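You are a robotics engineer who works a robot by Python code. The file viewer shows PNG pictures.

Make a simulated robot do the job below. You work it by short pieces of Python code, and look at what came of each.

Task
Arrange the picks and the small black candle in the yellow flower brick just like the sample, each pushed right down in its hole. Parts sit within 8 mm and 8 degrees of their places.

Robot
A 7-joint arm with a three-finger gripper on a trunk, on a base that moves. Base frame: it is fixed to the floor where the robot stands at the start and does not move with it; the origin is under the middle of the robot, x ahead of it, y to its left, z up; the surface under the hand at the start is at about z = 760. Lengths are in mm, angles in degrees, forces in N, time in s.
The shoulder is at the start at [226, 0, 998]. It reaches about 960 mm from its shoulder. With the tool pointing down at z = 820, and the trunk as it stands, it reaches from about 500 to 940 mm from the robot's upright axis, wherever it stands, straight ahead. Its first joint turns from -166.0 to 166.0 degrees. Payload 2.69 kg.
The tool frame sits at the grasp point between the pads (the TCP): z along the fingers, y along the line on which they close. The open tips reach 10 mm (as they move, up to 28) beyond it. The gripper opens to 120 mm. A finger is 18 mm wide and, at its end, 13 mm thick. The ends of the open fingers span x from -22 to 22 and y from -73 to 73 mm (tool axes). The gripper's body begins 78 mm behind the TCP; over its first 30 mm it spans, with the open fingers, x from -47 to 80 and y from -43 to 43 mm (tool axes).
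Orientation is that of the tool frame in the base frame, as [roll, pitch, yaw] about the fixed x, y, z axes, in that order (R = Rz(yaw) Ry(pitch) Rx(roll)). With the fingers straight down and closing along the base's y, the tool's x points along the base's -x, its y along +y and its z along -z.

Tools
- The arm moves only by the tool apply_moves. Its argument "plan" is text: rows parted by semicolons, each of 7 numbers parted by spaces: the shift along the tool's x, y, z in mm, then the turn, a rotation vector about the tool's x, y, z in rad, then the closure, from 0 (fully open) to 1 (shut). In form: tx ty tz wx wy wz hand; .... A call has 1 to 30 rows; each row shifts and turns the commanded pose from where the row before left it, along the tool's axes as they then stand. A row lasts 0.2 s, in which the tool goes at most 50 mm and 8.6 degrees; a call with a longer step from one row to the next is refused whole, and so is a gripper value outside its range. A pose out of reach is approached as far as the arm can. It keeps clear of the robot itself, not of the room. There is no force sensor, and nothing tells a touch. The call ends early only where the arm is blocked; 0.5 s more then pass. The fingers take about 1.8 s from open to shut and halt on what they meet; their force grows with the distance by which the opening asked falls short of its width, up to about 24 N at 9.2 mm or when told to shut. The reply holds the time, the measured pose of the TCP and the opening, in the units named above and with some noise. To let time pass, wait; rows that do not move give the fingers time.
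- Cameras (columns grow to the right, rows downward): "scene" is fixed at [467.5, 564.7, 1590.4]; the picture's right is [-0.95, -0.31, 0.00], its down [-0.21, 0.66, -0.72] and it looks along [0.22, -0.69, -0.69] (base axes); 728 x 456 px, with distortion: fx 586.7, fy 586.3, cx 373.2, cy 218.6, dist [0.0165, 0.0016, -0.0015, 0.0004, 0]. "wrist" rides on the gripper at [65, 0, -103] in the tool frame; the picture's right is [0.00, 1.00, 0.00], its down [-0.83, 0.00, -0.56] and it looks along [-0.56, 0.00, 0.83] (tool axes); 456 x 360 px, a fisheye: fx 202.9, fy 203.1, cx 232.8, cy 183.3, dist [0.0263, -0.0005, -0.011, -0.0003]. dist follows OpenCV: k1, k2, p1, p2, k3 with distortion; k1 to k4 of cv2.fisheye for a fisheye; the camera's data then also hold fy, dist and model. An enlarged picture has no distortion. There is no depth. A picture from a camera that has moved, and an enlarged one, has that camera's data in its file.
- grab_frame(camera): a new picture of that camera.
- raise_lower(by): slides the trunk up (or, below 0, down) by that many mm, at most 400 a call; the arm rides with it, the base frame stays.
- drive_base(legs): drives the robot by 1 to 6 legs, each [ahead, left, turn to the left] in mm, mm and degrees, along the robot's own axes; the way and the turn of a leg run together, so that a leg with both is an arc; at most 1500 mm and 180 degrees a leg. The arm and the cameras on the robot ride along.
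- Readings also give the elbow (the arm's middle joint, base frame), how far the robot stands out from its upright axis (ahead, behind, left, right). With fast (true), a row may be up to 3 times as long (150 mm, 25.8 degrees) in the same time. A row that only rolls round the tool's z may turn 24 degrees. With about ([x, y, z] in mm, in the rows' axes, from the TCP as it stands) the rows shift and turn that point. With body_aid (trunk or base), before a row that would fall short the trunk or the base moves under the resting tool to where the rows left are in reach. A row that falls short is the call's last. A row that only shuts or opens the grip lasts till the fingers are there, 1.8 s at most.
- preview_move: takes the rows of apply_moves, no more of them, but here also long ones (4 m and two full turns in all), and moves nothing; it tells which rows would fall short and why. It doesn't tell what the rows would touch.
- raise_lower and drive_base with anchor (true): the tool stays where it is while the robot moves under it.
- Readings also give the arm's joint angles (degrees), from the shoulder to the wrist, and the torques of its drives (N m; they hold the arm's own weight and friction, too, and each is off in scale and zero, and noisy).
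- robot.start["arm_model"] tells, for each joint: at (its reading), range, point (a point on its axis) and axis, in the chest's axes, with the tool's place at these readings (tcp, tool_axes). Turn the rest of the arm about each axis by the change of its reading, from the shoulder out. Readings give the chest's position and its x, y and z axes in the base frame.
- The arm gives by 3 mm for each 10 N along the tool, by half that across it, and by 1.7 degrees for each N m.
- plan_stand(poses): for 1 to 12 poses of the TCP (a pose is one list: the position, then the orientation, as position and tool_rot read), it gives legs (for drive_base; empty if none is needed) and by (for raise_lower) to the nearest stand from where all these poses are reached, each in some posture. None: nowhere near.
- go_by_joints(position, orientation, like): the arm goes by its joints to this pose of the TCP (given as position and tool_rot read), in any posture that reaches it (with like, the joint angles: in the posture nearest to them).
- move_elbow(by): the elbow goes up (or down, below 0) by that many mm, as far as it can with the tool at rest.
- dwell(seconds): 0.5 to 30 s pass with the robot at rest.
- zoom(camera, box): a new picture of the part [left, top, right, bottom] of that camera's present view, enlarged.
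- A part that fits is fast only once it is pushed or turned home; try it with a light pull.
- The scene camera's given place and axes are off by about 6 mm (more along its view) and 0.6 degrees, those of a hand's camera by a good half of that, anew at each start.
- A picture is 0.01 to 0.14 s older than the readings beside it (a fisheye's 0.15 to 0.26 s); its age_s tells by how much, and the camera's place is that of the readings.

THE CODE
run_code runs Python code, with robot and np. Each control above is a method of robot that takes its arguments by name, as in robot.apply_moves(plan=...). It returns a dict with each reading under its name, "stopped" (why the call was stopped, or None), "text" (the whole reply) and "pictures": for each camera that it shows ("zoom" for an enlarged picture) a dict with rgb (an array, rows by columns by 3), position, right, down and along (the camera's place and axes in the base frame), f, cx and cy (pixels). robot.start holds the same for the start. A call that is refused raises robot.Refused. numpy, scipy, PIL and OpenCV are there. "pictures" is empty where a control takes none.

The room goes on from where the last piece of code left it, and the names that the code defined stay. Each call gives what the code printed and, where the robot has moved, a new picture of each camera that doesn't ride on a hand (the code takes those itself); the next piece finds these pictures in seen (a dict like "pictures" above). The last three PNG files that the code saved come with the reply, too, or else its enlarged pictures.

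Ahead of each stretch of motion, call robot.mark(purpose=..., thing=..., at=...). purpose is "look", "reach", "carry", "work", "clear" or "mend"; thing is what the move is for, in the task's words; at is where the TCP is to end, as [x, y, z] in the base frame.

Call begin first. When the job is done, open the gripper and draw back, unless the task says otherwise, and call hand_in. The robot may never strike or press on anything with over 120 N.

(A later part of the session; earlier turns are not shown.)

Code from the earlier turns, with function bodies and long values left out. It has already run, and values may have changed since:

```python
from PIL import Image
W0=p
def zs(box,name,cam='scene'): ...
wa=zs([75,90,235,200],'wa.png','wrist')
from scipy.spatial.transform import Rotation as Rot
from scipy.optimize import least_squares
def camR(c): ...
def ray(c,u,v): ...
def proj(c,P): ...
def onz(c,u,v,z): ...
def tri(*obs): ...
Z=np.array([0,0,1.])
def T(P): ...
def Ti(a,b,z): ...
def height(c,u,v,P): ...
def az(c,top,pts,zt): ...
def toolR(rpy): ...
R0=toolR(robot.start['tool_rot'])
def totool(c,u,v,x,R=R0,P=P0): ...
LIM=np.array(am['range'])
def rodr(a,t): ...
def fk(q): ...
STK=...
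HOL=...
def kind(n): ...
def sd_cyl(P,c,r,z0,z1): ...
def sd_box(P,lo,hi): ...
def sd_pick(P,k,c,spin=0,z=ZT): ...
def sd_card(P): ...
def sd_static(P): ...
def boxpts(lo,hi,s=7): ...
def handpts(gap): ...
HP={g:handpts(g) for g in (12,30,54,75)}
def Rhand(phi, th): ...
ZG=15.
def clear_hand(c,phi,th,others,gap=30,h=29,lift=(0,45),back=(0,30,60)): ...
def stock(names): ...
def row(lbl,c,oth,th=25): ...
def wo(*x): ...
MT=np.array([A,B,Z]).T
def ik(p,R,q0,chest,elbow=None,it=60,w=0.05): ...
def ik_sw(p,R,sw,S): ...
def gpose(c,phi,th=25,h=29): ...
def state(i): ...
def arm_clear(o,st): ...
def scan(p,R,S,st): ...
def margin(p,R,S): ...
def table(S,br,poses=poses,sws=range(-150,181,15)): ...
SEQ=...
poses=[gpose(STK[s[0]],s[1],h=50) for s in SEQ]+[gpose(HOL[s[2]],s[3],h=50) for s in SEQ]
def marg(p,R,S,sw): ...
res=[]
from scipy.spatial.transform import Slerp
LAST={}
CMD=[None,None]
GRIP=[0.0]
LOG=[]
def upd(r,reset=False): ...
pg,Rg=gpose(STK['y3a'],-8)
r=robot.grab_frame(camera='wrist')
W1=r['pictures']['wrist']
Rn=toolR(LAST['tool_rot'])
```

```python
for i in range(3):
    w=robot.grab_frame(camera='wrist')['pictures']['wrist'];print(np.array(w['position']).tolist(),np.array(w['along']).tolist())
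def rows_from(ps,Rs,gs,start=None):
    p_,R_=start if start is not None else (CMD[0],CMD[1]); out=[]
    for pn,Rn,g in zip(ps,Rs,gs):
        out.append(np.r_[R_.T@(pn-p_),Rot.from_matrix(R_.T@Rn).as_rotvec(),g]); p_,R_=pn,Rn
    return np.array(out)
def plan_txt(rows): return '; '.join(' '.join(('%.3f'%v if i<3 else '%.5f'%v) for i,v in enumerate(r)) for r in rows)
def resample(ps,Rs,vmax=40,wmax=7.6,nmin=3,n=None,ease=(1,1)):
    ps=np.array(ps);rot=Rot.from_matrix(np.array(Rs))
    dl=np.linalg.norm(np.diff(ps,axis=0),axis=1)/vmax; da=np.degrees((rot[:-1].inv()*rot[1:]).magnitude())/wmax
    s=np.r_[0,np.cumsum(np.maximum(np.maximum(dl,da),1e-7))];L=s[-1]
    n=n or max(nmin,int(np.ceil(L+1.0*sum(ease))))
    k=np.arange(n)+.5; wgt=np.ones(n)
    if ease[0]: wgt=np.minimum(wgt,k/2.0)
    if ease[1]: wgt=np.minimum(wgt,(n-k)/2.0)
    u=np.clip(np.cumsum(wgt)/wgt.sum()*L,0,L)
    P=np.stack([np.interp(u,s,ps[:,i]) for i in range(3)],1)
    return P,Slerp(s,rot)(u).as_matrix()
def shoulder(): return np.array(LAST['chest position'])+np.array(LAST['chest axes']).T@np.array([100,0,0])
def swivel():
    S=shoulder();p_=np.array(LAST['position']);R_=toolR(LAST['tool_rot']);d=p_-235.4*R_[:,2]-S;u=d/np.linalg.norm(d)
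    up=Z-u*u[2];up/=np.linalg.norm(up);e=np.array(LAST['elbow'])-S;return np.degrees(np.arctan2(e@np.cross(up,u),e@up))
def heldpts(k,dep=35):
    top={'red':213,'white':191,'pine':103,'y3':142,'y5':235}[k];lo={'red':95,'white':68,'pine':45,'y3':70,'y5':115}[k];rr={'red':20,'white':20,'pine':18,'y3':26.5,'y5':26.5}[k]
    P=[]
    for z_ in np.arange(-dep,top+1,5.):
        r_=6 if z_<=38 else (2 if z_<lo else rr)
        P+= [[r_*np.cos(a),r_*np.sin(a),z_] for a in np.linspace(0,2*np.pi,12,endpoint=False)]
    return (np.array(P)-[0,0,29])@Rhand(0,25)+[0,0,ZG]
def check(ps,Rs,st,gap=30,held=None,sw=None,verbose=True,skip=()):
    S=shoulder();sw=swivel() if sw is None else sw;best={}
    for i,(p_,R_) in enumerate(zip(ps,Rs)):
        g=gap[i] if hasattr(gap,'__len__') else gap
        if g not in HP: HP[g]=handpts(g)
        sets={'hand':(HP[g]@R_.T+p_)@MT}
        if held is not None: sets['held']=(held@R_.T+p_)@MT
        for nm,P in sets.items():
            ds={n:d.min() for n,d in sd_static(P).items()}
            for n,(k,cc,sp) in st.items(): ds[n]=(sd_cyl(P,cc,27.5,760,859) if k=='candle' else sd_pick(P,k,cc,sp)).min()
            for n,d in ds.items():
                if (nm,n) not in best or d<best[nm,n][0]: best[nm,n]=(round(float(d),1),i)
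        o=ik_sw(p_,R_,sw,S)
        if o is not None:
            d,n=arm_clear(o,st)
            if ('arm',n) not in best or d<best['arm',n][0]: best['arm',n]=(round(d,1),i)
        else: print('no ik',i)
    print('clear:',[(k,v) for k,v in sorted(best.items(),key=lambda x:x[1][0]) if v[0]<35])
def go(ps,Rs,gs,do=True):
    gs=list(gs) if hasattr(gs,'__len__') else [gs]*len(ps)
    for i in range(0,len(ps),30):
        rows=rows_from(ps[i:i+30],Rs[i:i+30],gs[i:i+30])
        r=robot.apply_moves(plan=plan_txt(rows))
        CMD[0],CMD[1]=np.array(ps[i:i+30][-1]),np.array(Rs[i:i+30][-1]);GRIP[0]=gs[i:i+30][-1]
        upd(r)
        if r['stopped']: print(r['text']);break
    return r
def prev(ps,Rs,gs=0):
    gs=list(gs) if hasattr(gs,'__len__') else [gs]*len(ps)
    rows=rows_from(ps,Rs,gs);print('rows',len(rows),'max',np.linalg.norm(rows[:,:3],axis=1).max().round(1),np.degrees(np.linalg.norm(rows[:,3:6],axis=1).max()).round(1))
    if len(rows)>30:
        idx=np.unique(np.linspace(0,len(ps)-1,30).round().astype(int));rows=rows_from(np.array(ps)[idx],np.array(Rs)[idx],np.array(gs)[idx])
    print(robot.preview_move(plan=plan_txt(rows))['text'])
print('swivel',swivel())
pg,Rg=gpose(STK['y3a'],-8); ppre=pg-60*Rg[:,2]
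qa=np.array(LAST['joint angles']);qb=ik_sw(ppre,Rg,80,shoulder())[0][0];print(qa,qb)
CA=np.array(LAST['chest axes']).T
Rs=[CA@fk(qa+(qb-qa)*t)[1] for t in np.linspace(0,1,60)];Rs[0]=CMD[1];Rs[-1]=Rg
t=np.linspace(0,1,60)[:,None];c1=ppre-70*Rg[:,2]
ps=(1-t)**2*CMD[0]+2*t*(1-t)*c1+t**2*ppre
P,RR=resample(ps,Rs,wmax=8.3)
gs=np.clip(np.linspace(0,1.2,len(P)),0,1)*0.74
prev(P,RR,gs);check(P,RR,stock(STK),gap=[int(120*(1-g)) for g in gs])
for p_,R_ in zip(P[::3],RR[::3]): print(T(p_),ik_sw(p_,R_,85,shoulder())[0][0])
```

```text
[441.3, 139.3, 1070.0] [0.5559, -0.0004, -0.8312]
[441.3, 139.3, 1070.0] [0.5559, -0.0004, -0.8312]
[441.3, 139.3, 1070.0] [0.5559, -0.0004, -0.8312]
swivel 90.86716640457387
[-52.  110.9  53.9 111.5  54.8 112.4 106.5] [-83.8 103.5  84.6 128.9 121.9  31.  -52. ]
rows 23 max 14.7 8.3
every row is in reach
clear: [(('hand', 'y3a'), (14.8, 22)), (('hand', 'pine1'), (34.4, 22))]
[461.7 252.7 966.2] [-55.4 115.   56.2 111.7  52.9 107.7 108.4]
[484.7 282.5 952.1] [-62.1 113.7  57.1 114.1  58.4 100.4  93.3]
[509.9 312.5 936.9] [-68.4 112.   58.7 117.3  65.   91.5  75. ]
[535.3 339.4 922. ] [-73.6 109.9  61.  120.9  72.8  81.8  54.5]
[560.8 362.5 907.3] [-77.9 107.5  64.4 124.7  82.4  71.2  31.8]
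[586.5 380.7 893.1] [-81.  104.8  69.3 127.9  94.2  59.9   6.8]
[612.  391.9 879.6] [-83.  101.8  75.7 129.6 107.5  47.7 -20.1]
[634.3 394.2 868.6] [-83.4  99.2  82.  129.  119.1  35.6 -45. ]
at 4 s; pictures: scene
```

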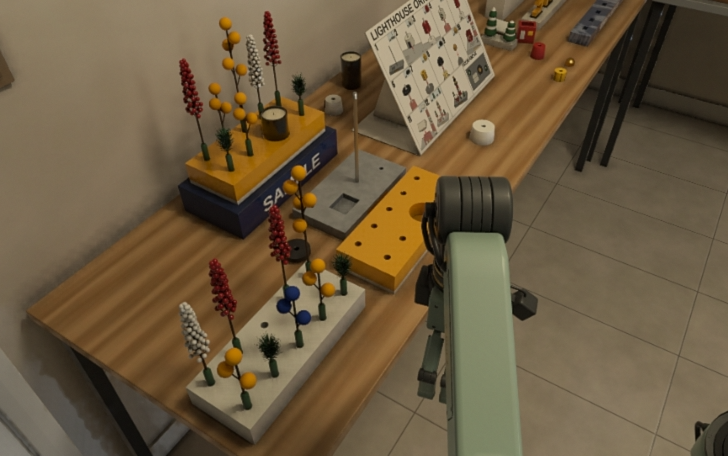

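```python
ppre=pg-72*Rg[:,2];c1=ppre-60*Rg[:,2]
ps=(1-t)**2*CMD[0]+2*t*(1-t)*c1+t**2*ppre
P,RR=resample(ps,Rs,wmax=8.3)
gs=np.clip(np.linspace(0,1.2,len(P)),0,1)*0.74
robot.mark(purpose='reach',thing='yellow three-ball pick',at=[float(v) for v in pg])
r=go(P,RR,gs); print(swivel(),list(r['pictures']))
def wrist(name='w.png'):
    w=robot.grab_frame(camera='wrist')['pictures']['wrist']
    if name: Image.fromarray(w['rgb']).resize((912,720),Image.LANCZOS).save(name)
    return w
W2=wrist('w2.png')
print(CMD[1].T@(W2['position']-CMD[0]))
```

```text
t 9.0 stop None T [625.3 396.9 873.3] err [-0.1  1.4  0.5] rot [-0.18, 0.23, 0.05] gap 31.3
   q [-79.6  75.5  69.8 130.1 118.3  56.2 -30.2] elbowT [127.3 588.8 817.6] chest [60.2, 203.4, 898.8] tq [-0.94, 12.39, -10.03, 0.91, 0.77, -1.99, 0.07]
112.61901976683495 []
[  64.4   -3.5 -100.9]
at 9 s; pictures: scene, w2.png
```

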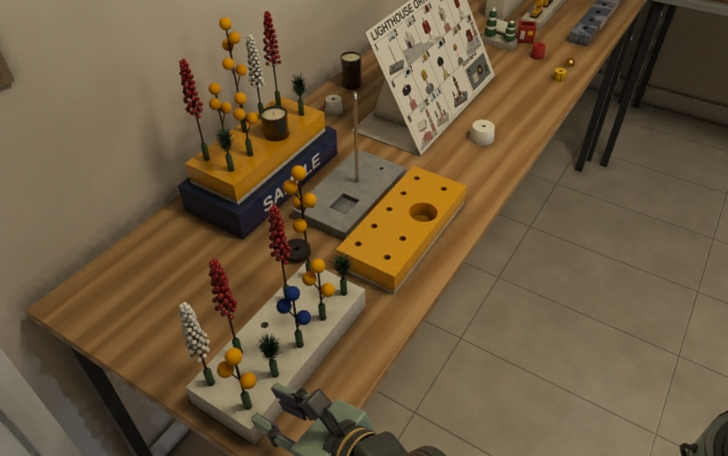

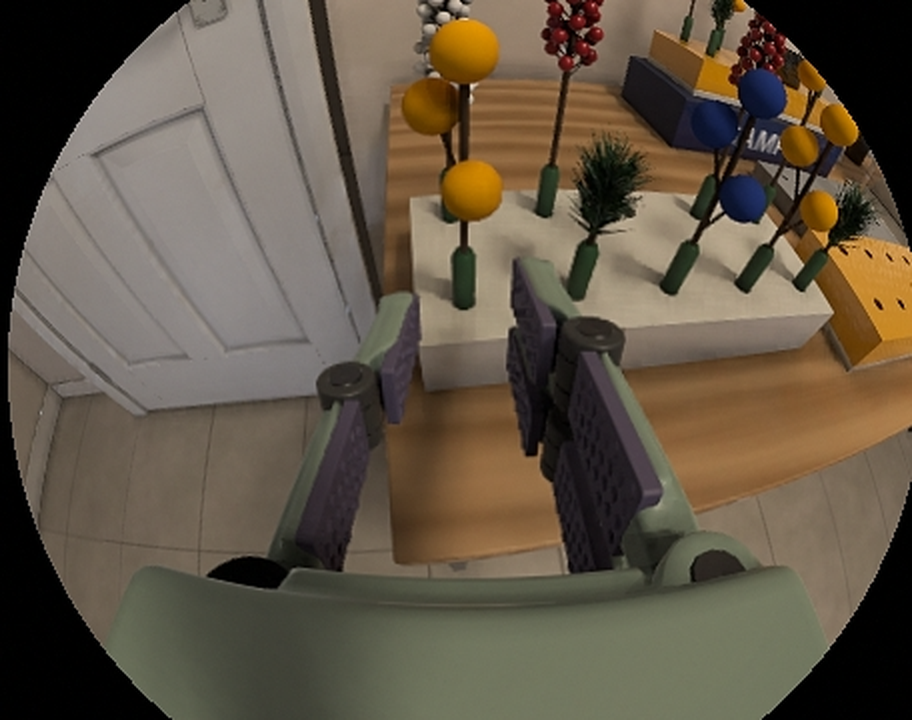

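```python
Rn=toolR(LAST['tool_rot']);print(Rn.T@(W2['position']-LAST['position']),np.round(Rn.T@camR(W2),4).tolist(),np.round(CMD[1].T@camR(W2),4).tolist())
from PIL import ImageDraw
def circ(c,r,z,n=40): return np.array([Ti(c[0]+r*np.cos(a),c[1]+r*np.sin(a),z) for a in np.linspace(0,2*np.pi,n)])
def overlay(c,curves,name,sc=2,col='cyan'):
    im=Image.fromarray(c['rgb']);im=im.resize((im.width*sc,im.height*sc),Image.LANCZOS);d=ImageDraw.Draw(im)
    for cu in curves:
        uv=(np.atleast_2d(proj(c,cu))+.5)*sc-.5
        if len(uv)==1: d.ellipse([uv[0,0]-2,uv[0,1]-2,uv[0,0]+2,uv[0,1]+2],outline=col)
        else: d.line([tuple(x) for x in uv],fill=col,width=1)
    im.save(name)
q1=zs([200,100,310,200],'q1.png','wrist')
overlay(q1,[circ(STK[n],6.7,807) for n in STK]+[circ(STK[n],5,845) for n in STK],'q1.png')
q2=zs([180,10,440,200],'q2.png','wrist')
overlay(q2,[circ(STK[n],6.7,807) for n in STK],'q2.png')
q3=zs([240,370,400,456],'q3.png')
```

```text
[  63.7   -1.8 -100.6] [[0.0025, -0.8322, -0.5545], [1.0, 0.0019, 0.0017], [-0.0004, -0.5545, 0.8322]] [[0.0062, -0.8302, -0.5574], [1.0, 0.0045, 0.0045], [-0.0012, -0.5574, 0.8302]]
3.78 times; it has an f, cx and cy of its own (456, 456, 3) 767.5 132.0 369.2
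0.90 times; it has an f, cx and cy of its own (456, 456, 3) 182.7 64.1 391.5
4.55 times; it has an f, cx and cy of its own (453, 728, 3) 2671.4 605.8 -633.2
at 9 s; pictures: q1.png, q2.png, q3.png
```

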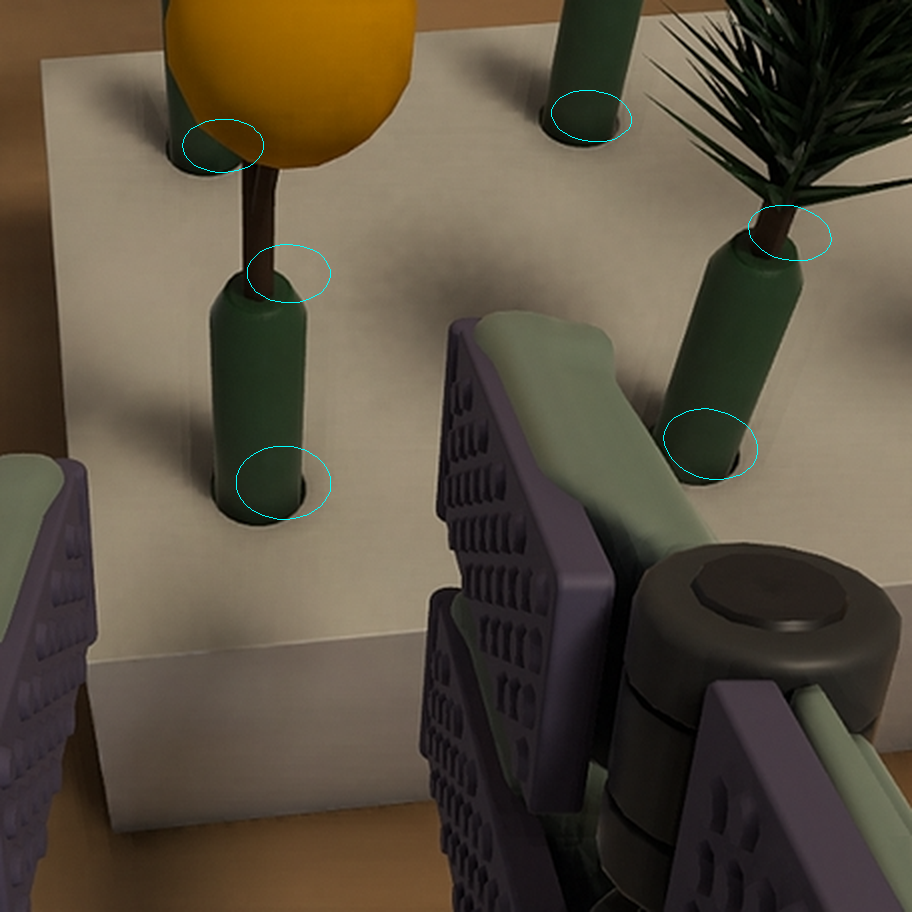

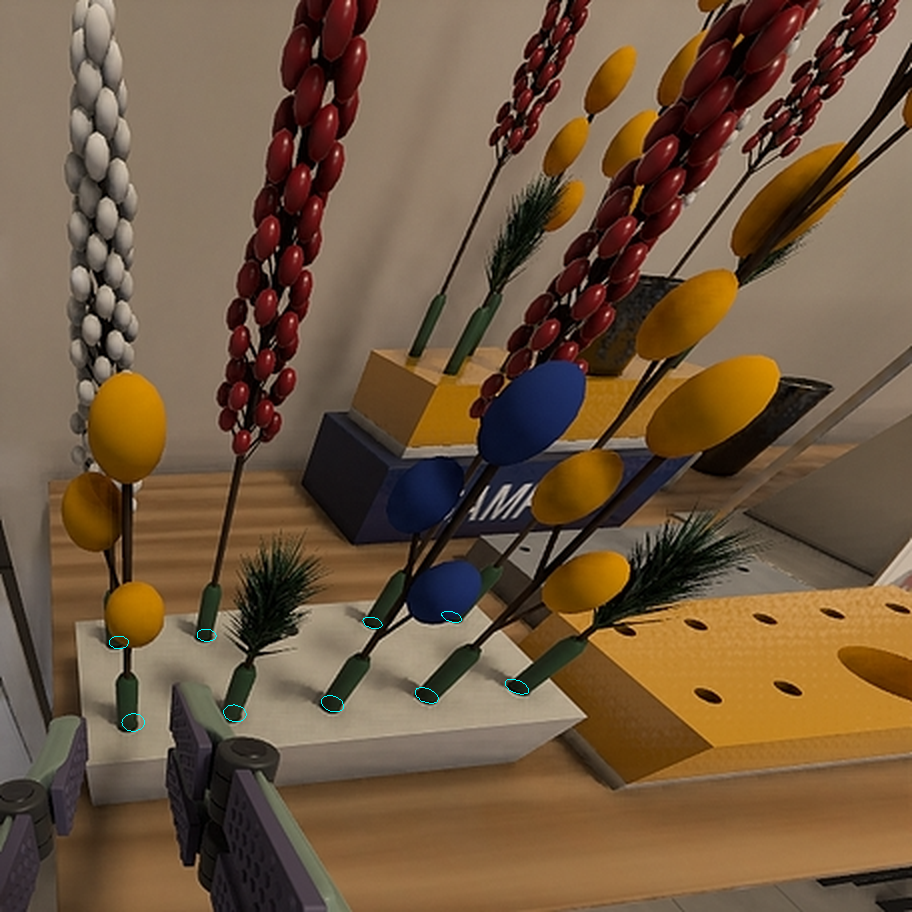

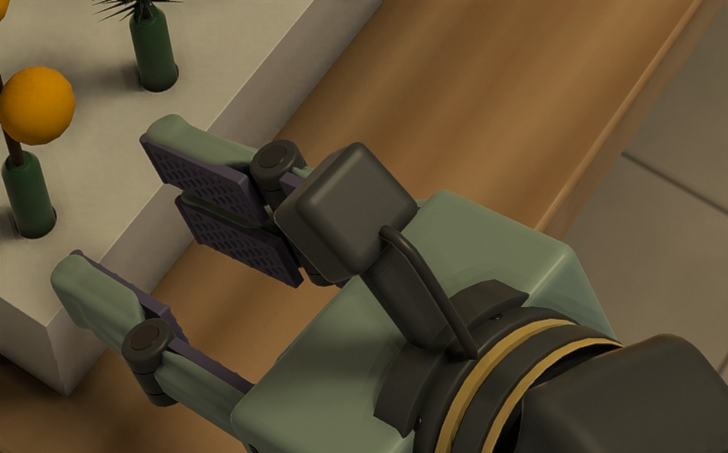

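```python
from scipy.ndimage import map_coordinates, gaussian_filter
def zq(box,cam='wrist'): return robot.zoom(camera=cam,box=[float(v) for v in box])['pictures']['zoom']
def zat(full,P,half=40,cam='wrist'):
    u,v=proj(full,P); H,Wd=full['rgb'].shape[:2]
    return zq([max(0,u-half),max(0,v-half),min(Wd,u+half),min(H,v+half)],cam)
def fit_hole(c,ab,z=807.,r=6.6,arc=None,search=3.0,free_r=False,sig=0.8):
    g=gaussian_filter(c['rgb'].astype(float)@[0.6,0.4,0.0],sig);ab=np.array(ab,float)
    cam=T(c['position']);a0=np.arctan2(cam[1]-ab[1],cam[0]-ab[0])
    an=a0+(np.radians(np.linspace(-arc,arc,50)) if arc else np.linspace(0,2*np.pi,72,endpoint=False))
    for s in (search,min(search,1.6),0.8):
        rr=np.arange(r-s,r+s,0.04);pts=[];wt=[]
        for a in an:
            Q=np.stack([ab[0]+rr*np.cos(a),ab[1]+rr*np.sin(a),np.full(len(rr),z)],1)@MT.T
            uv=proj(c,Q);v=map_coordinates(g,[uv[:,1],uv[:,0]],order=1,mode='nearest');d=np.gradient(gaussian_filter(v,2));k=d.argmax()
            if 0<k<len(rr)-1: 
                m=(np.abs(np.arange(len(rr))-k)<=12)&(d>0.5*d[k]);rk=(rr[m]@d[m])/d[m].sum() if d[k]>0 else rr[k]
                pts.append([ab[0]+rk*np.cos(a),ab[1]+rk*np.sin(a)]);wt.append(d[k])
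        pts=np.array(pts);wt=np.array(wt);ok=wt>0.3*np.median(wt);pts=pts[ok]
        f=lambda x:np.hypot(*(pts-x[:2]).T)-(x[2] if free_r else r)
        o=least_squares(f,np.r_[ab,r],loss='cauchy',f_scale=0.15*s);ab=o.x[:2]
        if free_r:r=o.x[2]
    return ab,r,float(np.median(np.abs(o.fun))),len(pts)
V2={}
for n in ['y3a','pine1','blue','y3b','pine2','red1','red2']:
    c=zat(W2,Ti(*STK[n],807),32);V2[n]=c
    g=np.array(STK[n])+[-.5,2.5]
    print(n,np.array(STK[n]),fit_hole(c,g,arc=95),fit_hole(c,g,arc=100,free_r=True))
for n in ['B0','B1','B2','F0','F1']:
    print(n,proj(W2,Ti(*HOL[n],807)))
print('scene')
VS={}
S2=seen['scene']
for n in ['B0','B1','B2','B3','B4','F0','F1','F4','C']:
    c=zat(S2,Ti(*HOL[n],807),38,'scene');VS[n]=c
    print(n,fit_hole(c,np.array(HOL[n])+[2,-1],r=28 if n=='C' else 6.6,search=4,free_r=True))
for n in STK:
    if n in('y5','red2'):continue
    c=zat(S2,Ti(*STK[n],807),38,'scene');VS[n]=c
    print(n,fit_hole(c,STK[n],arc=95))
c=zat(S2,Ti(775,258.6,807),38,'scene');VS['empty']=c;print('empty',fit_hole(c,(775,258.6),free_r=True))
overlay(VS['C'],[circ(fit_hole(VS['C'],np.array(HOL['C'])+[2,-1],r=28,search=4,free_r=True)[0],28,807)],'q1.png',1)
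overlay(V2['y3a'],[circ(fit_hole(V2['y3a'],(703,387),arc=95)[0],6.6,807)],'q2.png',2)
```

```text
y3a [703.5 384.5] (array([702.6, 388.2]), 6.6, 0.0351680842147335, 49) (array([702.9, 388.2]), np.float64(6.783920287498471), 0.033885922262715695, 47)
pine1 [702.5 322.5] (array([701.6, 325.4]), 6.6, 0.027133604072732354, 33) (array([700.4, 324.7]), np.float64(5.279535129554387), 0.16806603734196868, 46)
blue [702.  260.5] (array([700.7, 262.8]), 6.6, 0.03730543427979294, 50) (array([700.9, 262.6]), np.float64(6.826456668589653), 0.02413298223512461, 50)
y3b [701.  198.5] (array([699.7, 199.9]), 6.6, 0.03918582597522802, 50) (array([699.8, 199.7]), np.float64(6.803601776438366), 0.014021669771462353, 50)
pine2 [700.5 136.5] (array([698.7, 136.7]), 6.6, 0.07601593216738989, 50) (array([698.9, 136.5]), np.float64(6.8033913175910445), 0.03928977540998435, 50)
red1 [776.  321.5] (array([774.7, 324.1]), 6.6, 0.030102674090004555, 50) (array([775., 324.]), np.float64(6.8081403803055585), 0.03307701286220288, 50)
red2 [774.  197.5] (array([773.3, 198.2]), 6.6, 0.051316690506260976, 37) (array([773.4, 197.9]), np.float64(6.868123062328187), 0.04551125807653378, 36)
B0 [419.8 125.1]
B1 [432.5 126.7]
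B2 [442.8 128.2]
F0 [437.4 151.7]
F1 [448.6 151.3]
scene
B0 (array([742.9,  24.6]), np.float64(6.522727816594628), 0.017542779243232776, 72)
B1 (array([742.2, -31.5]), np.float64(6.521229297228078), 0.018978950736844524, 72)
B2 (array([741.4, -87.7]), np.float64(6.519919740155004), 0.01906309301550113, 72)
B3 (array([ 740.7, -143.9]), np.float64(6.516551044135732), 0.025311717042104664, 72)
B4 (array([ 739.9, -200. ]), np.float64(6.504187404758199), 0.02966771239995314, 72)
F0 (array([679.8,  25.5]), np.float64(6.518718435730443), 0.014251896806059872, 72)
F1 (array([679. , -30.6]), np.float64(6.509028761179085), 0.014504256893148604, 72)
F4 (array([ 676.7, -199. ]), np.float64(6.5114782208211865), 0.02472745154218936, 72)
C (array([ 679.8, -114.8]), np.float64(28.157326771507023), 0.05141300807488136, 72)
white (array([776.5, 382.6]), 6.6, 0.014550460248469399, 46)
red1 (array([765.2, 315.8]), 6.6, 0.31642794705239385, 42)
y3a (array([704.5, 383.6]), 6.6, 0.02366910229524244, 41)
pine1 (array([703.7, 321.7]), 6.6, 0.015142908450188841, 45)
blue (array([702.9, 259.7]), 6.6, 0.01945837984778409, 50)
y3b (array([702.1, 197.8]), 6.6, 0.022699991313295254, 50)
pine2 (array([701.2, 135.8]), 6.6, 0.03149164588478781, 50)
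empty (array([774.9, 258.7]), np.float64(6.5333980596723285), 0.0225702587877592, 72)
at 9 s; pictures: q1.png, q2.png
```

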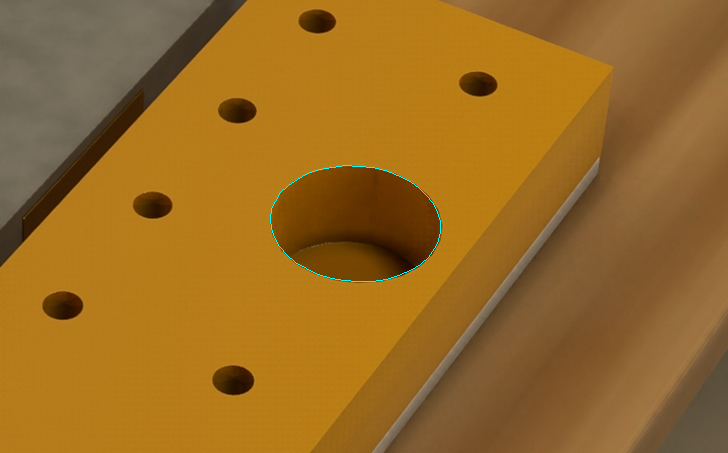

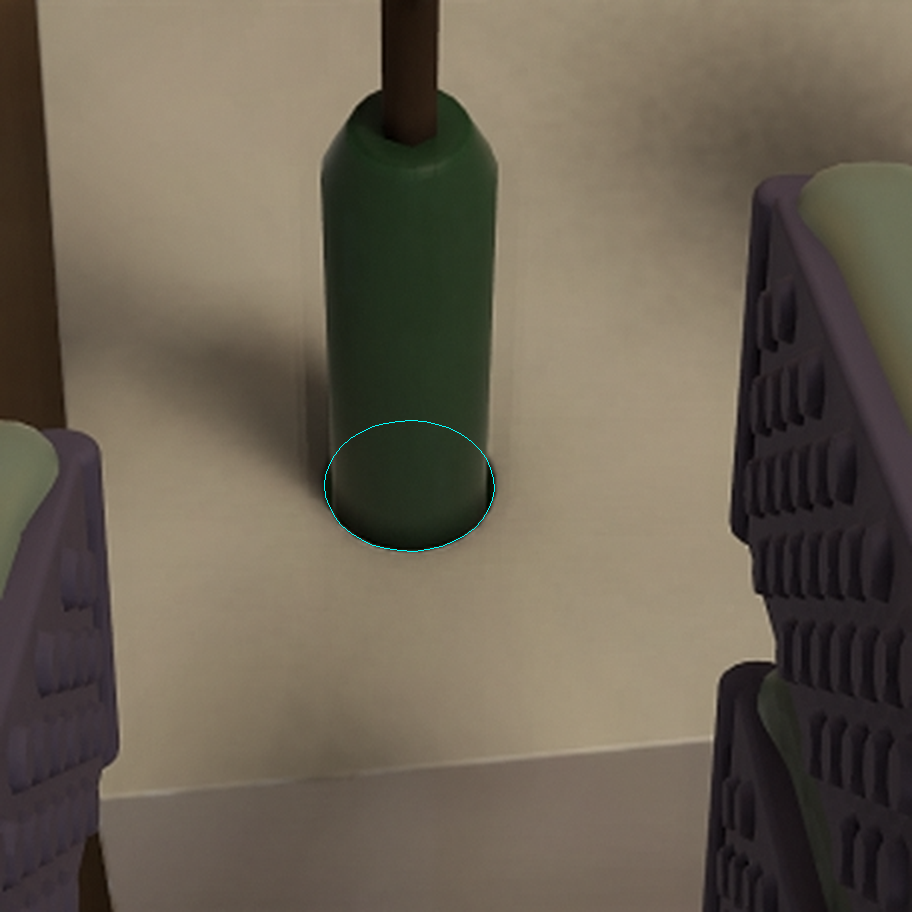

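```python
OBS=[]   # (view, name, direction in camera axes)
VIEW={'S':S2,'W0':W0,'W2':W2}
def addobs(view,n,c,ab,z):
    d=camR(c).T@(Ti(ab[0],ab[1],z)-c['position']);OBS.append((view,n,d/np.linalg.norm(d)))
for n in ['y3a','pine1','blue','y3b','pine2','red1']: addobs('W2',n,V2[n],fit_hole(V2[n],np.array(STK[n])+[-.8,2.5],r=6.8,arc=95)[0],807)
for n in ['B0','B1','B2','B3','B4','F0','F1','F4','C']: addobs('S',n,VS[n],fit_hole(VS[n],np.array(HOL[n])+[2,-1],r=28 if n=='C' else 6.6,search=4,free_r=True)[0],807)
for n in ['white','y3a','pine1','blue','y3b','pine2']: addobs('S',n,VS[n],fit_hole(VS[n],STK[n],r=6.53,arc=95)[0],807)
addobs('S','empty',VS['empty'],(774.9,258.7),807)
for n,g in dict(B0=(740.5,27.3),B1=(740,-29.8),B3=(737.2,-143.3),B4=(736.2,-200.4),F0=(676.5,28.2),F1=(675.2,-28.4),F4=(672.7,-199.3),C=(674.9,-114.1)).items():
    o=fit_hole(wa,g,r=28 if n=='C' else 6.6,free_r=True);print(n,o);addobs('W0',n,wa,o[0],807)
for n,g in dict(B0=(741,25),F0=(677,26),F1=(676,-31),B1=(740,-32)).items():
    c=zat(W2,Ti(*g,807),14);o=fit_hole(c,g,free_r=True,search=4);print(n,o,c['f'])
    if o[2]<0.15:addobs('W2',n,c,o[0],807)
GRID={'white':(1,4),'red1':(1,3),'empty':(1,2),'red2':(1,1),'y5':(1,0),'y3a':(0,4),'pine1':(0,3),'blue':(0,2),'y3b':(0,1),'pine2':(0,0)}
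BG={'B0':(1,0),'B1':(1,-1),'B2':(1,-2),'B3':(1,-3),'B4':(1,-4),'F0':(0,0),'F1':(0,-1),'F4':(0,-4)}
def model(x,n):
    if n in GRID: a,b,yw,z_,pt,rd=x[:6];u,v=GRID[n][0]*rd,GRID[n][1]*pt
    else:
        a,b,yw,z_,pt,rd,cu,cv=x[6:14];u,v=(cu,cv) if n=='C' else (BG[n][0]*rd,BG[n][1]*pt)
    c_,s_=np.cos(np.radians(yw)),np.sin(np.radians(yw));return np.array([a+c_*u-s_*v,b+s_*u+c_*v,z_])
def corr(c,*xs):
    R_=camR(c);p_=np.array(c['position'],float)
    for x in xs: p_=p_+R_@x[:3];R_=R_@Rot.from_rotvec(np.radians(x[3:])).as_matrix()
    return p_,R_
def recam(c,*xs):
    p_,R_=corr(c,*xs);d=dict(c);d.update(position=p_,right=R_[:,0],down=R_[:,1],along=R_[:,2]);return d
def BA():
    global X,XS,XW,XV
    ws=[v for v in VIEW if v!='S']
    def res(x):
        cams={'S':corr(VIEW['S'],x[14:20])}
        for i,v in enumerate(ws):cams[v]=corr(VIEW[v],x[20:26],x[26+6*i:32+6*i])
        r=[]
        for v,n,d in OBS:
            p_,R_=cams[v];q=R_.T@(MT@model(x,n)-p_);L=np.linalg.norm(q);r+=list((q/L-d)*L/(0.15+0.0002*L))
        r+=list(x[14:20]/[5,5,9,.5,.5,.5])+list(x[20:26]/[2.5,2.5,2.5,.3,.3,.3])+list(x[26:]/np.tile([.7,.7,.7,.15,.15,.15],len(ws)))
        return np.array(r)
    x0=np.r_[700,136,-.8,809,62,72,678,26,-.8,809,56.2,63,2,-140,np.zeros(12+6*len(ws))]
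    o=least_squares(res,x0,loss='soft_l1');X=o.x;XS=X[14:20];XW=X[20:26];XV={v:X[26+6*i:32+6*i] for i,v in enumerate(ws)}
    print('holder',np.round(X[:6],2).tolist(),'brick',np.round(X[6:14],2).tolist());print('scene',np.round(XS,2).tolist(),'wrist',np.round(XW,2).tolist())
    for v in ws:print(v,np.round(XV[v],2).tolist())
    print('rms',np.sqrt(np.mean(o.fun[:3*len(OBS)]**2)).round(2),'max',np.abs(o.fun[:3*len(OBS)]).max().round(2))
BA()
q4=zq([185,115,295,235]);Image.fromarray(q4['rgb']).resize((912,912),Image.LANCZOS).save('q4.png')
q5=zq([230,372,320,445],'scene');Image.fromarray(q5['rgb']).resize((1456,906),Image.LANCZOS).save('q5.png')
```

```text
B0 (array([740.4,  27.1]), np.float64(6.552925613442315), 0.09637931813070644, 72)
B1 (array([739.5, -29.8]), np.float64(6.493253465888303), 0.12208774687035806, 72)
B3 (array([ 737.6, -143.6]), np.float64(6.582111717577312), 0.09717744431575115, 72)
B4 (array([ 736.6, -200.7]), np.float64(6.53981599839118), 0.13753240113363185, 72)
F0 (array([676.7,  28.4]), np.float64(6.585596247626221), 0.0803401945248412, 72)
F1 (array([675.6, -28.5]), np.float64(6.623895916570332), 0.06434068228377265, 72)
F4 (array([ 672.6, -199.4]), np.float64(6.580969873025159), 0.1008495333725472, 72)
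C (array([ 676.2, -113.9]), np.float64(28.59836134344726), 0.09991358167627773, 72)
B0 (array([744.5,  24.8]), np.float64(6.636993632506687), 0.32570653337112, 45) 995.8
F0 (array([677. ,  21.2]), np.float64(6.765404087515932), 0.023784090785529788, 72) 848.6
F1 (array([679.2, -30. ]), np.float64(6.315924772840166), 0.32226040509224685, 61) 966.5
B1 (array([742.1, -35. ]), np.float64(7.558767327556984), 0.3425170731091738, 59) 810.5
holder [696.91, 139.08, -1.07, 809.11, 62.05, 72.09] brick [673.77, 30.43, -1.08, 811.31, 56.09, 63.05, 2.0, -140.17]
scene [-2.16, 0.79, -7.09, -0.06, 0.27, 0.18] wrist [1.05, -0.73, 0.09, -0.06, 0.04, 0.07]
W0 [0.01, -0.03, 0.06, 0.0, 0.06, 0.0]
W2 [0.06, -0.02, -0.05, -0.02, -0.05, 0.01]
rms 0.11 max 0.44
at 9 s; pictures: q4.png, q5.png
```

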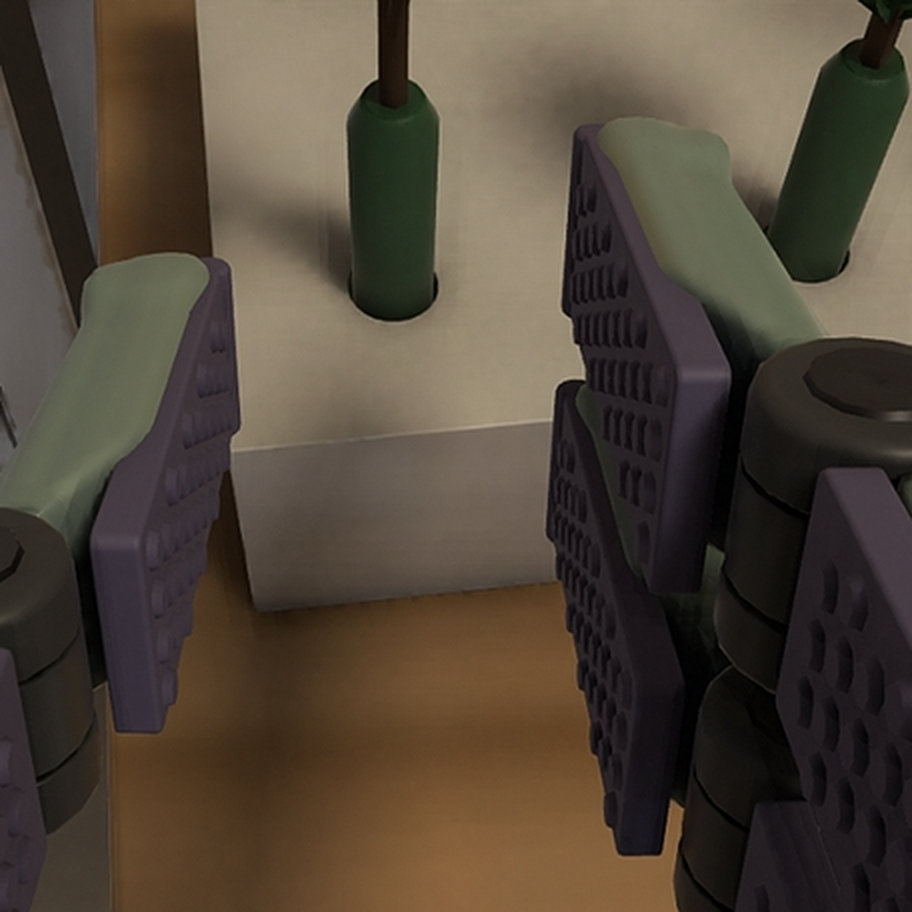

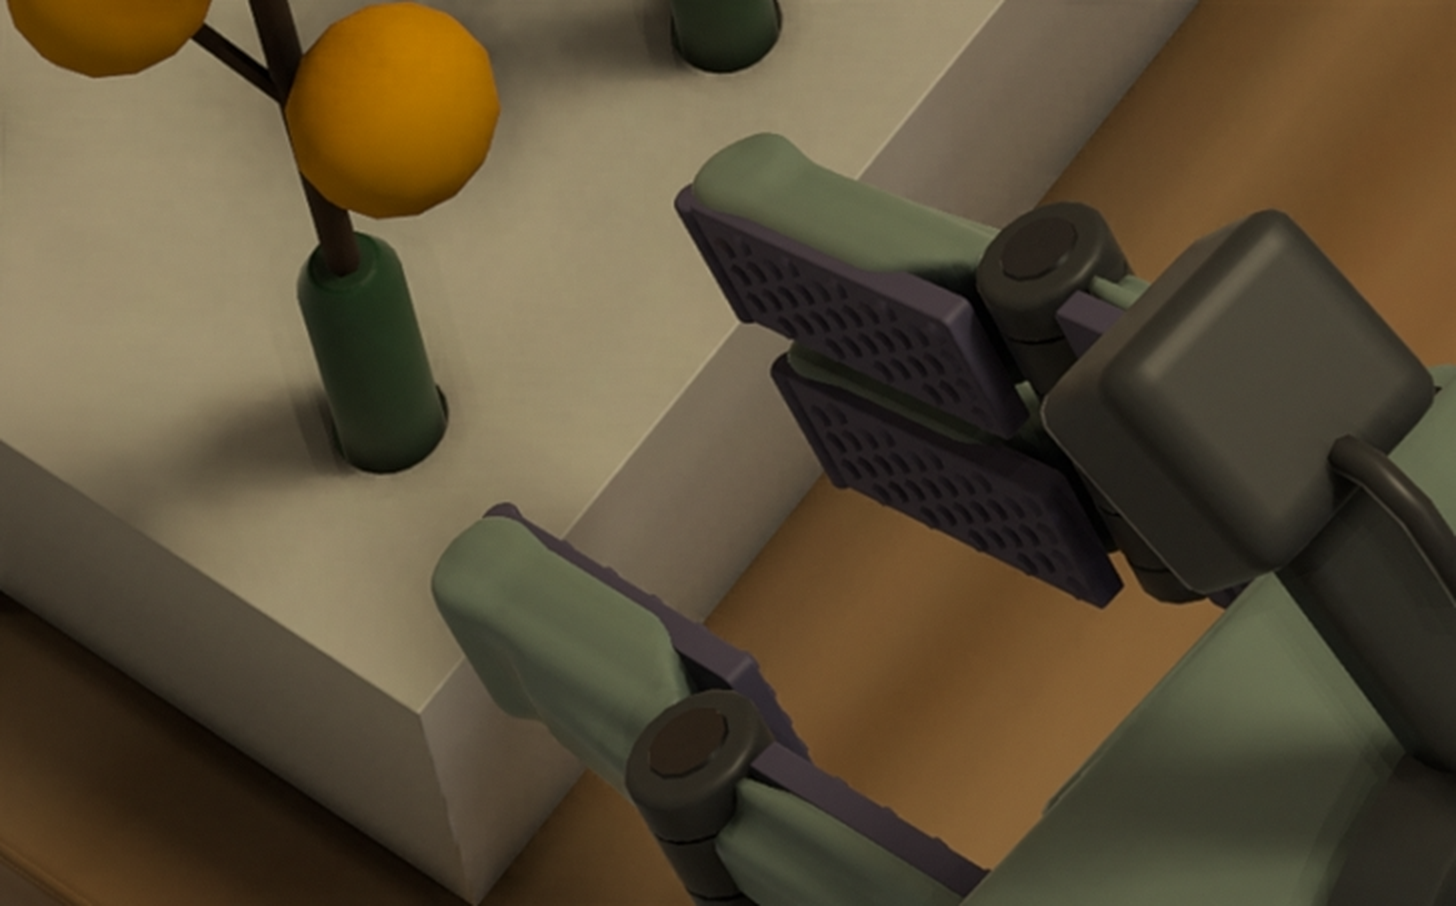

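```python
q4c=recam(q4,XW);q5c=recam(q5,XS)
h2=lambda a:((a[0]+.5)/2-.5,(a[1]+.5)/2-.5)
RCN=np.array([[0,1.,0],[-0.8312,0,-0.5559],[-0.5559,0,0.8312]]).T;RCN=camR(dict(right=RCN[:,0],down=RCN[:,1],along=RCN[:,2]));PCN=np.array([65,0,-103.])
def tool_from_cam(c):
    R_=camR(c)@RCN.T;return np.array(c['position'])-R_@PCN,R_
pt_,Rt_=tool_from_cam(W2)
print('tool by cam',T(pt_),'reading',T(LAST['position']),'cmd',T(CMD[0]))
for n,a,b in [('up front top',(574,127),(676,200)),('up front bot',(563,312),(740,321)),('low front top',(556,384),(771,368)),('low front bot',(547,538),(833,485)),('low rear bot',(617,853),(1102,606)),('single front top',(229,261),(512,504)),('single rear top',(140,538),(753,660)),('sleeve top',(393,100),(342,258))]:
    Pq,e=tri((q4c,*h2(a)),(q5c,*h2(b)));print(n,T(Pq),e,'tool(cam)',Rt_.T@(Pq-pt_),'tool(read)',Rn.T@(Pq-LAST['position']))
print('y3a hole',model(X,'y3a'))
for c,l in ((W0,robot.start),(W1,LOG[1])): print(tool_from_cam(c)[0]-l['position'])
print(pt_-LAST['position'])
```

```text
tool by cam [627.3 398.2 871.2] reading [625.3 396.9 873.3] cmd [625.4 395.5 872.8]
up front top [657.2 376.7 881.2] [0.5, 0.5] tool(cam) [22.7 17.3 25.4] tool(read) [21.7 15.6 27.8]
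up front bot [650.  377.6 864. ] [0.2, 0.2] tool(cam) [ 4.1 17.3 26.1] tool(read) [ 3.1 15.7 28.6]
low front top [646.  378.3 858.2] [0.5, 0.5] tool(cam) [-2.9 17.1 24.9] tool(read) [-3.9 15.5 27.4]
low front bot [639.2 378.9 839.8] [0.4, 0.4] tool(cam) [-22.4  17.3  26.5] tool(read) [-23.5  15.8  29. ]
low rear bot [596.2 384.3 864.7] [0.0, 0.0] tool(cam) [-18.3  18.  -23.4] tool(read) [-19.3  16.4 -20.8]
single front top [655.2 409.2 870. ] [0.1, 0.1] tool(cam) [ 10.1 -14.8  24.1] tool(read) [  9.  -16.4  26.6]
single rear top [614.5 416.7 889. ] [0.2, 0.2] tool(cam) [  9.8 -16.4 -21.4] tool(read) [  8.6 -18.1 -18.9]
sleeve top [702.5 386.8 844. ] [0.3, 0.3] tool(cam) [ 7.6  0.7 80.5] tool(read) [ 6.7 -0.9 82.9]
y3a hole [701.5 387.2 809.1]
[ 3.2  0.4 -0.3]
[ 1.8  0.9 -0.5]
[ 2.3  0.8 -2.1]
at 9 s; pictures: none, as the robot has not moved
```

```python
pc,Rc=corr(W2,XW)
PC2=Rt_.T@(pc-pt_)-np.array([0.15,1.0,0]);RC2=Rt_.T@Rc;print(PC2)
def toolpose(w):
    p_,R_=corr(w,XW);R_=R_@RC2.T;return p_-R_@PC2,R_
def sync(w): CMD[0],CMD[1]=toolpose(w)
def POS(n): return model(X,n)
for n in STK: STK[n]=tuple(POS(n)[:2])
for n in HOL: HOL[n]=tuple(POS(n)[:2])
print({k:np.round(v,1).tolist() for k,v in {**STK,**HOL}.items()})
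c=recam(V2['y3a'],XW);hp=MT@POS('y3a');dv=c['position']-hp;dv[2]=0;dv/=np.linalg.norm(dv)
print('cyl top',height(c,*h2((410,168)),hp+6*dv),'cap',height(c,*h2((410,148)),hp+2*dv))
print('dia',(490-331)/2/c['f']*((hp+5*Z-c['position'])@c['along']),(497-321)/2/c['f']*((hp+31*Z-c['position'])@c['along']))
ZT=810.;ZG=20.5;HG=25.6
def gp(n,phi,dz=0,th=25):
    R=Rhand(phi,th);return MT@(POS(n)+(HG+dz)*Z-ZG*R[:,2]),MT@R
sync(W2);pg,Rg=gp('y3a',-8)
print(CMD[1].T@(pg-CMD[0]),np.degrees(Rot.from_matrix(CMD[1].T@Rg).as_rotvec()))
```

```text
[  65.4    0.1 -102.5]
{'white': [773.6, 385.9], 'red1': [772.5, 323.9], 'red2': [770.1, 199.8], 'y5': [769.0, 137.7], 'y3a': [701.5, 387.2], 'pine1': [700.4, 325.2], 'blue': [699.2, 263.2], 'y3b': [698.1, 201.1], 'pine2': [696.9, 139.1], 'B0': [736.8, 29.2], 'B1': [735.8, -26.8], 'B2': [734.7, -82.9], 'B3': [733.6, -139.0], 'B4': [732.6, -195.1], 'F0': [673.8, 30.4], 'F1': [672.7, -25.7], 'F4': [669.5, -193.9], 'C': [673.1, -109.7]}
cyl top (np.float64(847.030487151068), np.float64(0.10305759934202471)) cap (np.float64(844.982430500201), np.float64(0.10098906816090197))
dia 12.014863651519091 11.8843427984412
[-1.4 -0.6 63. ] [0.1 0.1 0.4]
at 9 s; pictures: none, as the robot has not moved
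```

```python
def line(p1,R1,n,ease=(1,1)):
    ps=[CMD[0]+(p1-CMD[0])*t for t in np.linspace(0,1,20)]
    Rs=Slerp([0,1],Rot.from_matrix([CMD[1],R1]))(np.linspace(0,1,20)).as_matrix()
    return resample(ps,Rs,n=n,ease=ease)
P,RR=line(pg,Rg,5)
r=go(P,RR,0.74)
W3=wrist(None);pt3,Rt3=toolpose(W3);print('cam-tool err',T(pt3-pg),np.degrees(Rot.from_matrix(Rg.T@Rt3).as_rotvec()))
q4=zq([180,110,290,240]);q4c=recam(q4,XW)
o=fit_hole(q4c,POS('y3a')[:2],z=POS('y3a')[2],r=6.7,arc=60);print(o,POS('y3a'))
overlay(q4c,[circ(POS('y3a'),6.7,POS('y3a')[2]),circ(POS('y3a'),6,841)],'q4.png')
q5=zq([215,350,305,435],'scene');Image.fromarray(q5['rgb']).save('q5.png')
```

```text
t 10.4 stop None T [681.9 389.6 844.9] err [-1.2 -0.2  1.5] rot [0.12, -0.32, -0.14] gap 31.3
   q [-72.1  73.8  73.3 122.7 125.1  53.6 -30.1] elbowT [176.8 579.8 810.6] chest [60.2, 203.4, 898.8] tq [-0.63, 12.7, -11.49, 1.88, 0.67, -1.7, -0.01]
cam-tool err [0.3 0.8 0.8] [-0.1  0.2 -0. ]
(array([702.4, 386.7]), 6.7, 0.05421684639061963, 50) [701.5 387.2 809.1]
at 10 s; pictures: scene, q4.png, q5.png
```

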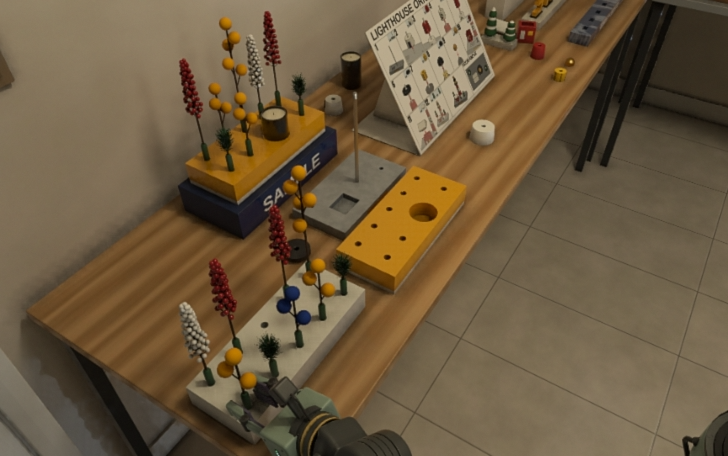

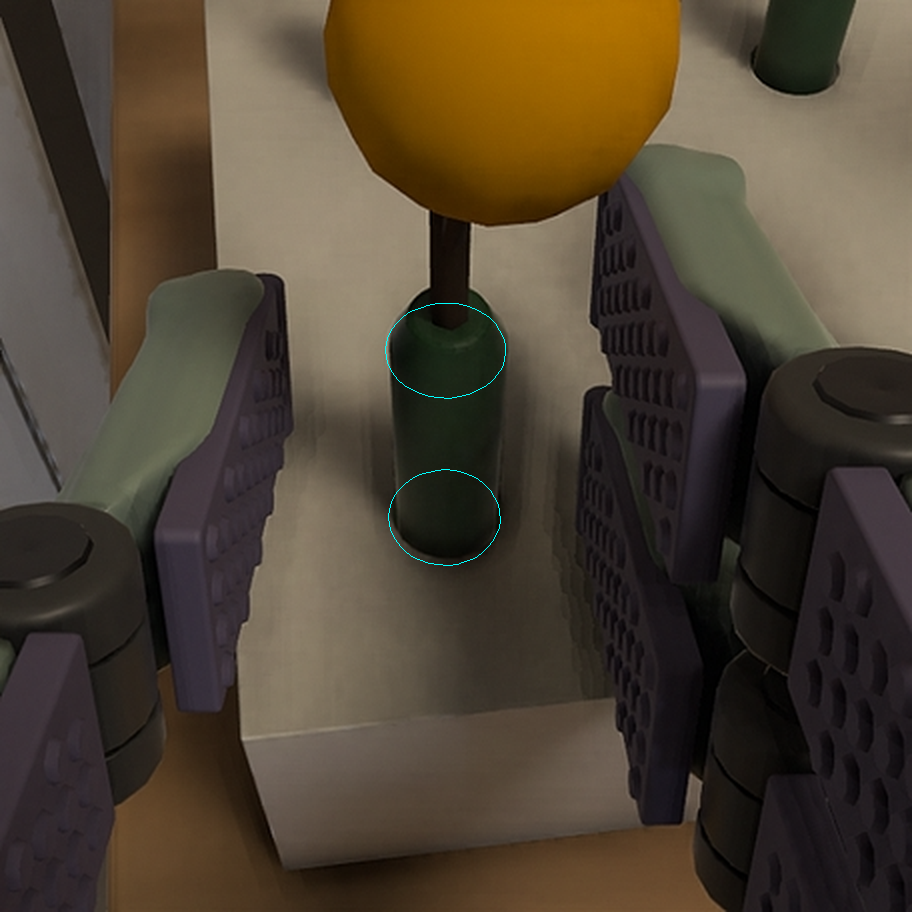

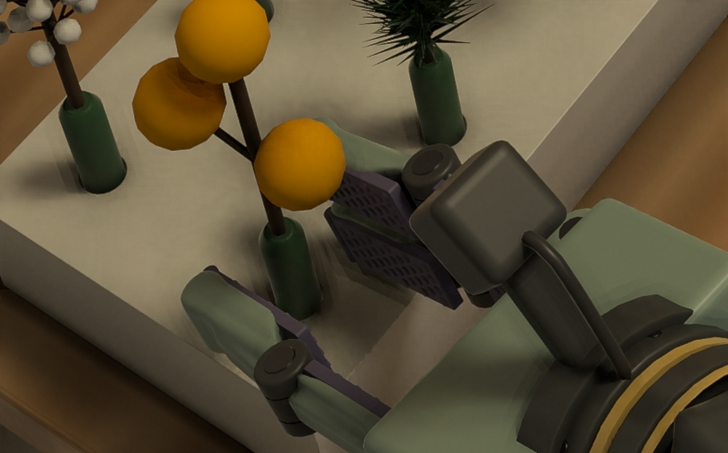

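```python
def locate(w,items,half=30,tag=None,show=None):
    # items: name -> arc (None for an empty hole)
    wc_=recam(w,XW);obs=[]
    for n,arc in items.items():
        Pn=POS(n);u,v=proj(wc_,MT@Pn)
        if not(5<u<451 and 5<v<355): print(' ',n,'out of view');continue
        c=zat(wc_,MT@Pn,half*(2.4 if n=='C' else 1));cc=recam(c,XW)
        r0=28.2 if n=='C' else 6.65
        try: o=fit_hole(cc,Pn[:2],z=Pn[2],r=r0,arc=arc,search=2.5,free_r=(arc is None))
        except Exception as e: print(' ',n,'no fit');continue
        good=o[2]<0.09 and abs(o[1]-r0)<0.04*r0+0.1
        print(' ',n,np.round(o[0]-Pn[:2],2).tolist(),round(float(o[1]),2),round(o[2],3),o[3],'' if good else 'DROP')
        if good:
            d=camR(cc).T@(Ti(*o[0],Pn[2])-cc['position']);obs.append((n,d/np.linalg.norm(d)))
    def res(x):
        p_,R_=corr(w,XW,x);r=[]
        for n,d in obs:
            q=R_.T@(MT@POS(n)-p_);L=np.linalg.norm(q);r+=list((q/L-d)*L/0.15)
        return np.r_[r,x/[1.2,1.2,1.2,.2,.2,.2]]
    o=least_squares(res,np.zeros(6),loss='soft_l1');x=o.x
    if tag:
        VIEW[tag]=w
        for n,d in obs: OBS.append((tag,n,d))
    p_,R_=corr(w,XW,x);R_=R_@RC2.T;p_=p_-R_@PC2
    print(' view corr',np.round(x,2).tolist(),'rms mm',(0.15*np.sqrt(np.mean(o.fun[:-6]**2))).round(2))
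    return p_,R_,x
p3,R3,x3=locate(W3,{'y3a':60,'red1':90,'pine1':90,'blue':90,'y3b':90,'pine2':90,'red2':80},tag='W3')
print('err in tool axes',R3.T@(pg-p3),np.degrees(Rot.from_matrix(R3.T@Rg).as_rotvec()),T(pg-p3))
```

```text
y3a [0.6, -0.58] 6.65 0.044 50 
  red1 [0.68, -0.44] 6.65 0.018 48 
  pine1 [-0.48, 0.68] 6.65 0.191 30 DROP
  blue [0.8, -0.38] 6.65 0.022 50 
  y3b [0.81, -0.33] 6.65 0.021 50 
  pine2 [0.81, -0.32] 6.65 0.044 50 
  red2 [0.69, -0.32] 6.65 0.025 50 
 view corr [-0.45, 0.53, -0.65, -0.03, 0.0, 0.03] rms mm 0.02
err in tool axes [-0.6  1.2  1.1] [ 0.1 -0.2 -0. ] [ 0.5 -1.3 -1. ]
at 10 s; pictures: 083_zoom.png, 084_zoom.png, 085_zoom.png
```

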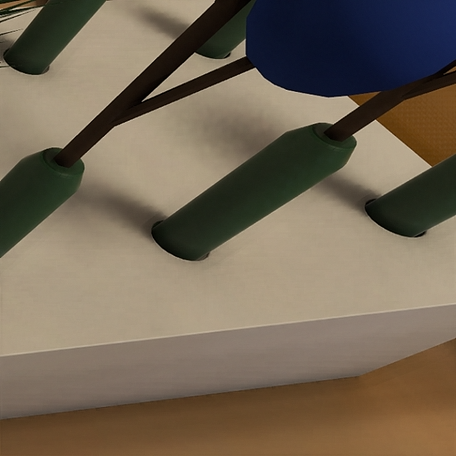

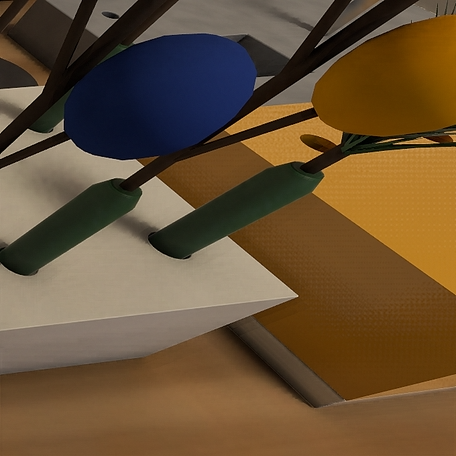

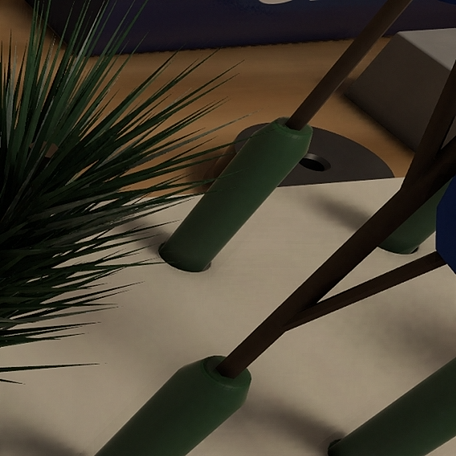

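```python
CMD[0],CMD[1]=p3,R3
r=go([pg,pg],[Rg,Rg],[0.82,1.0])
W4=wrist(None)
p4,R4,x4=locate(W4,{'red1':90,'blue':90,'y3b':90,'pine2':90,'red2':80},tag='W4')
print('err in tool axes',R4.T@(pg-p4),np.degrees(Rot.from_matrix(R4.T@Rg).as_rotvec()))
q4=zq([180,110,290,240]);q4c=recam(q4,XW,x4)
overlay(q4c,[circ(POS('y3a'),6.7,POS('y3a')[2]),circ(POS('y3a'),6,841)],'q4.png')
q5=zq([205,335,305,435],'scene');q5c=recam(q5,XS)
overlay(q5c,[np.array([MT@POS('y3a'),MT@POS('y3a')+140*Z])],'q5.png',1)
W4s=wrist('w.png')
```

```text
t 11.4 stop None T [682.4 390.9 843.3] err [-0.8  1.1 -0.1] rot [0.48, 0.03, -0.1] gap 11.8
   q [-72.1  75.   73.6 122.4 124.7  53.3 -30.5] elbowT [173.2 579.8 813.6] chest [59.4, 204.1, 895.9] tq [-1.43, 12.76, -11.38, 1.39, 0.74, -1.87, 0.07]
  red1 [-1.34, -0.28] 6.65 0.017 48 
  blue [-0.92, 0.27] 6.65 0.02 49 
  y3b [-0.85, 0.63] 6.65 0.022 50 
  pine2 [-0.87, 1.04] 6.65 0.028 50 
  red2 [-1.41, 0.58] 6.65 0.024 50 
 view corr [-0.71, -0.59, -0.76, 0.01, -0.02, -0.02] rms mm 0.02
err in tool axes [-0.   0.6 -0.5] [ 0.   0.  -0.3]
at 11 s; pictures: scene, q4.png, q5.png, w.png
```

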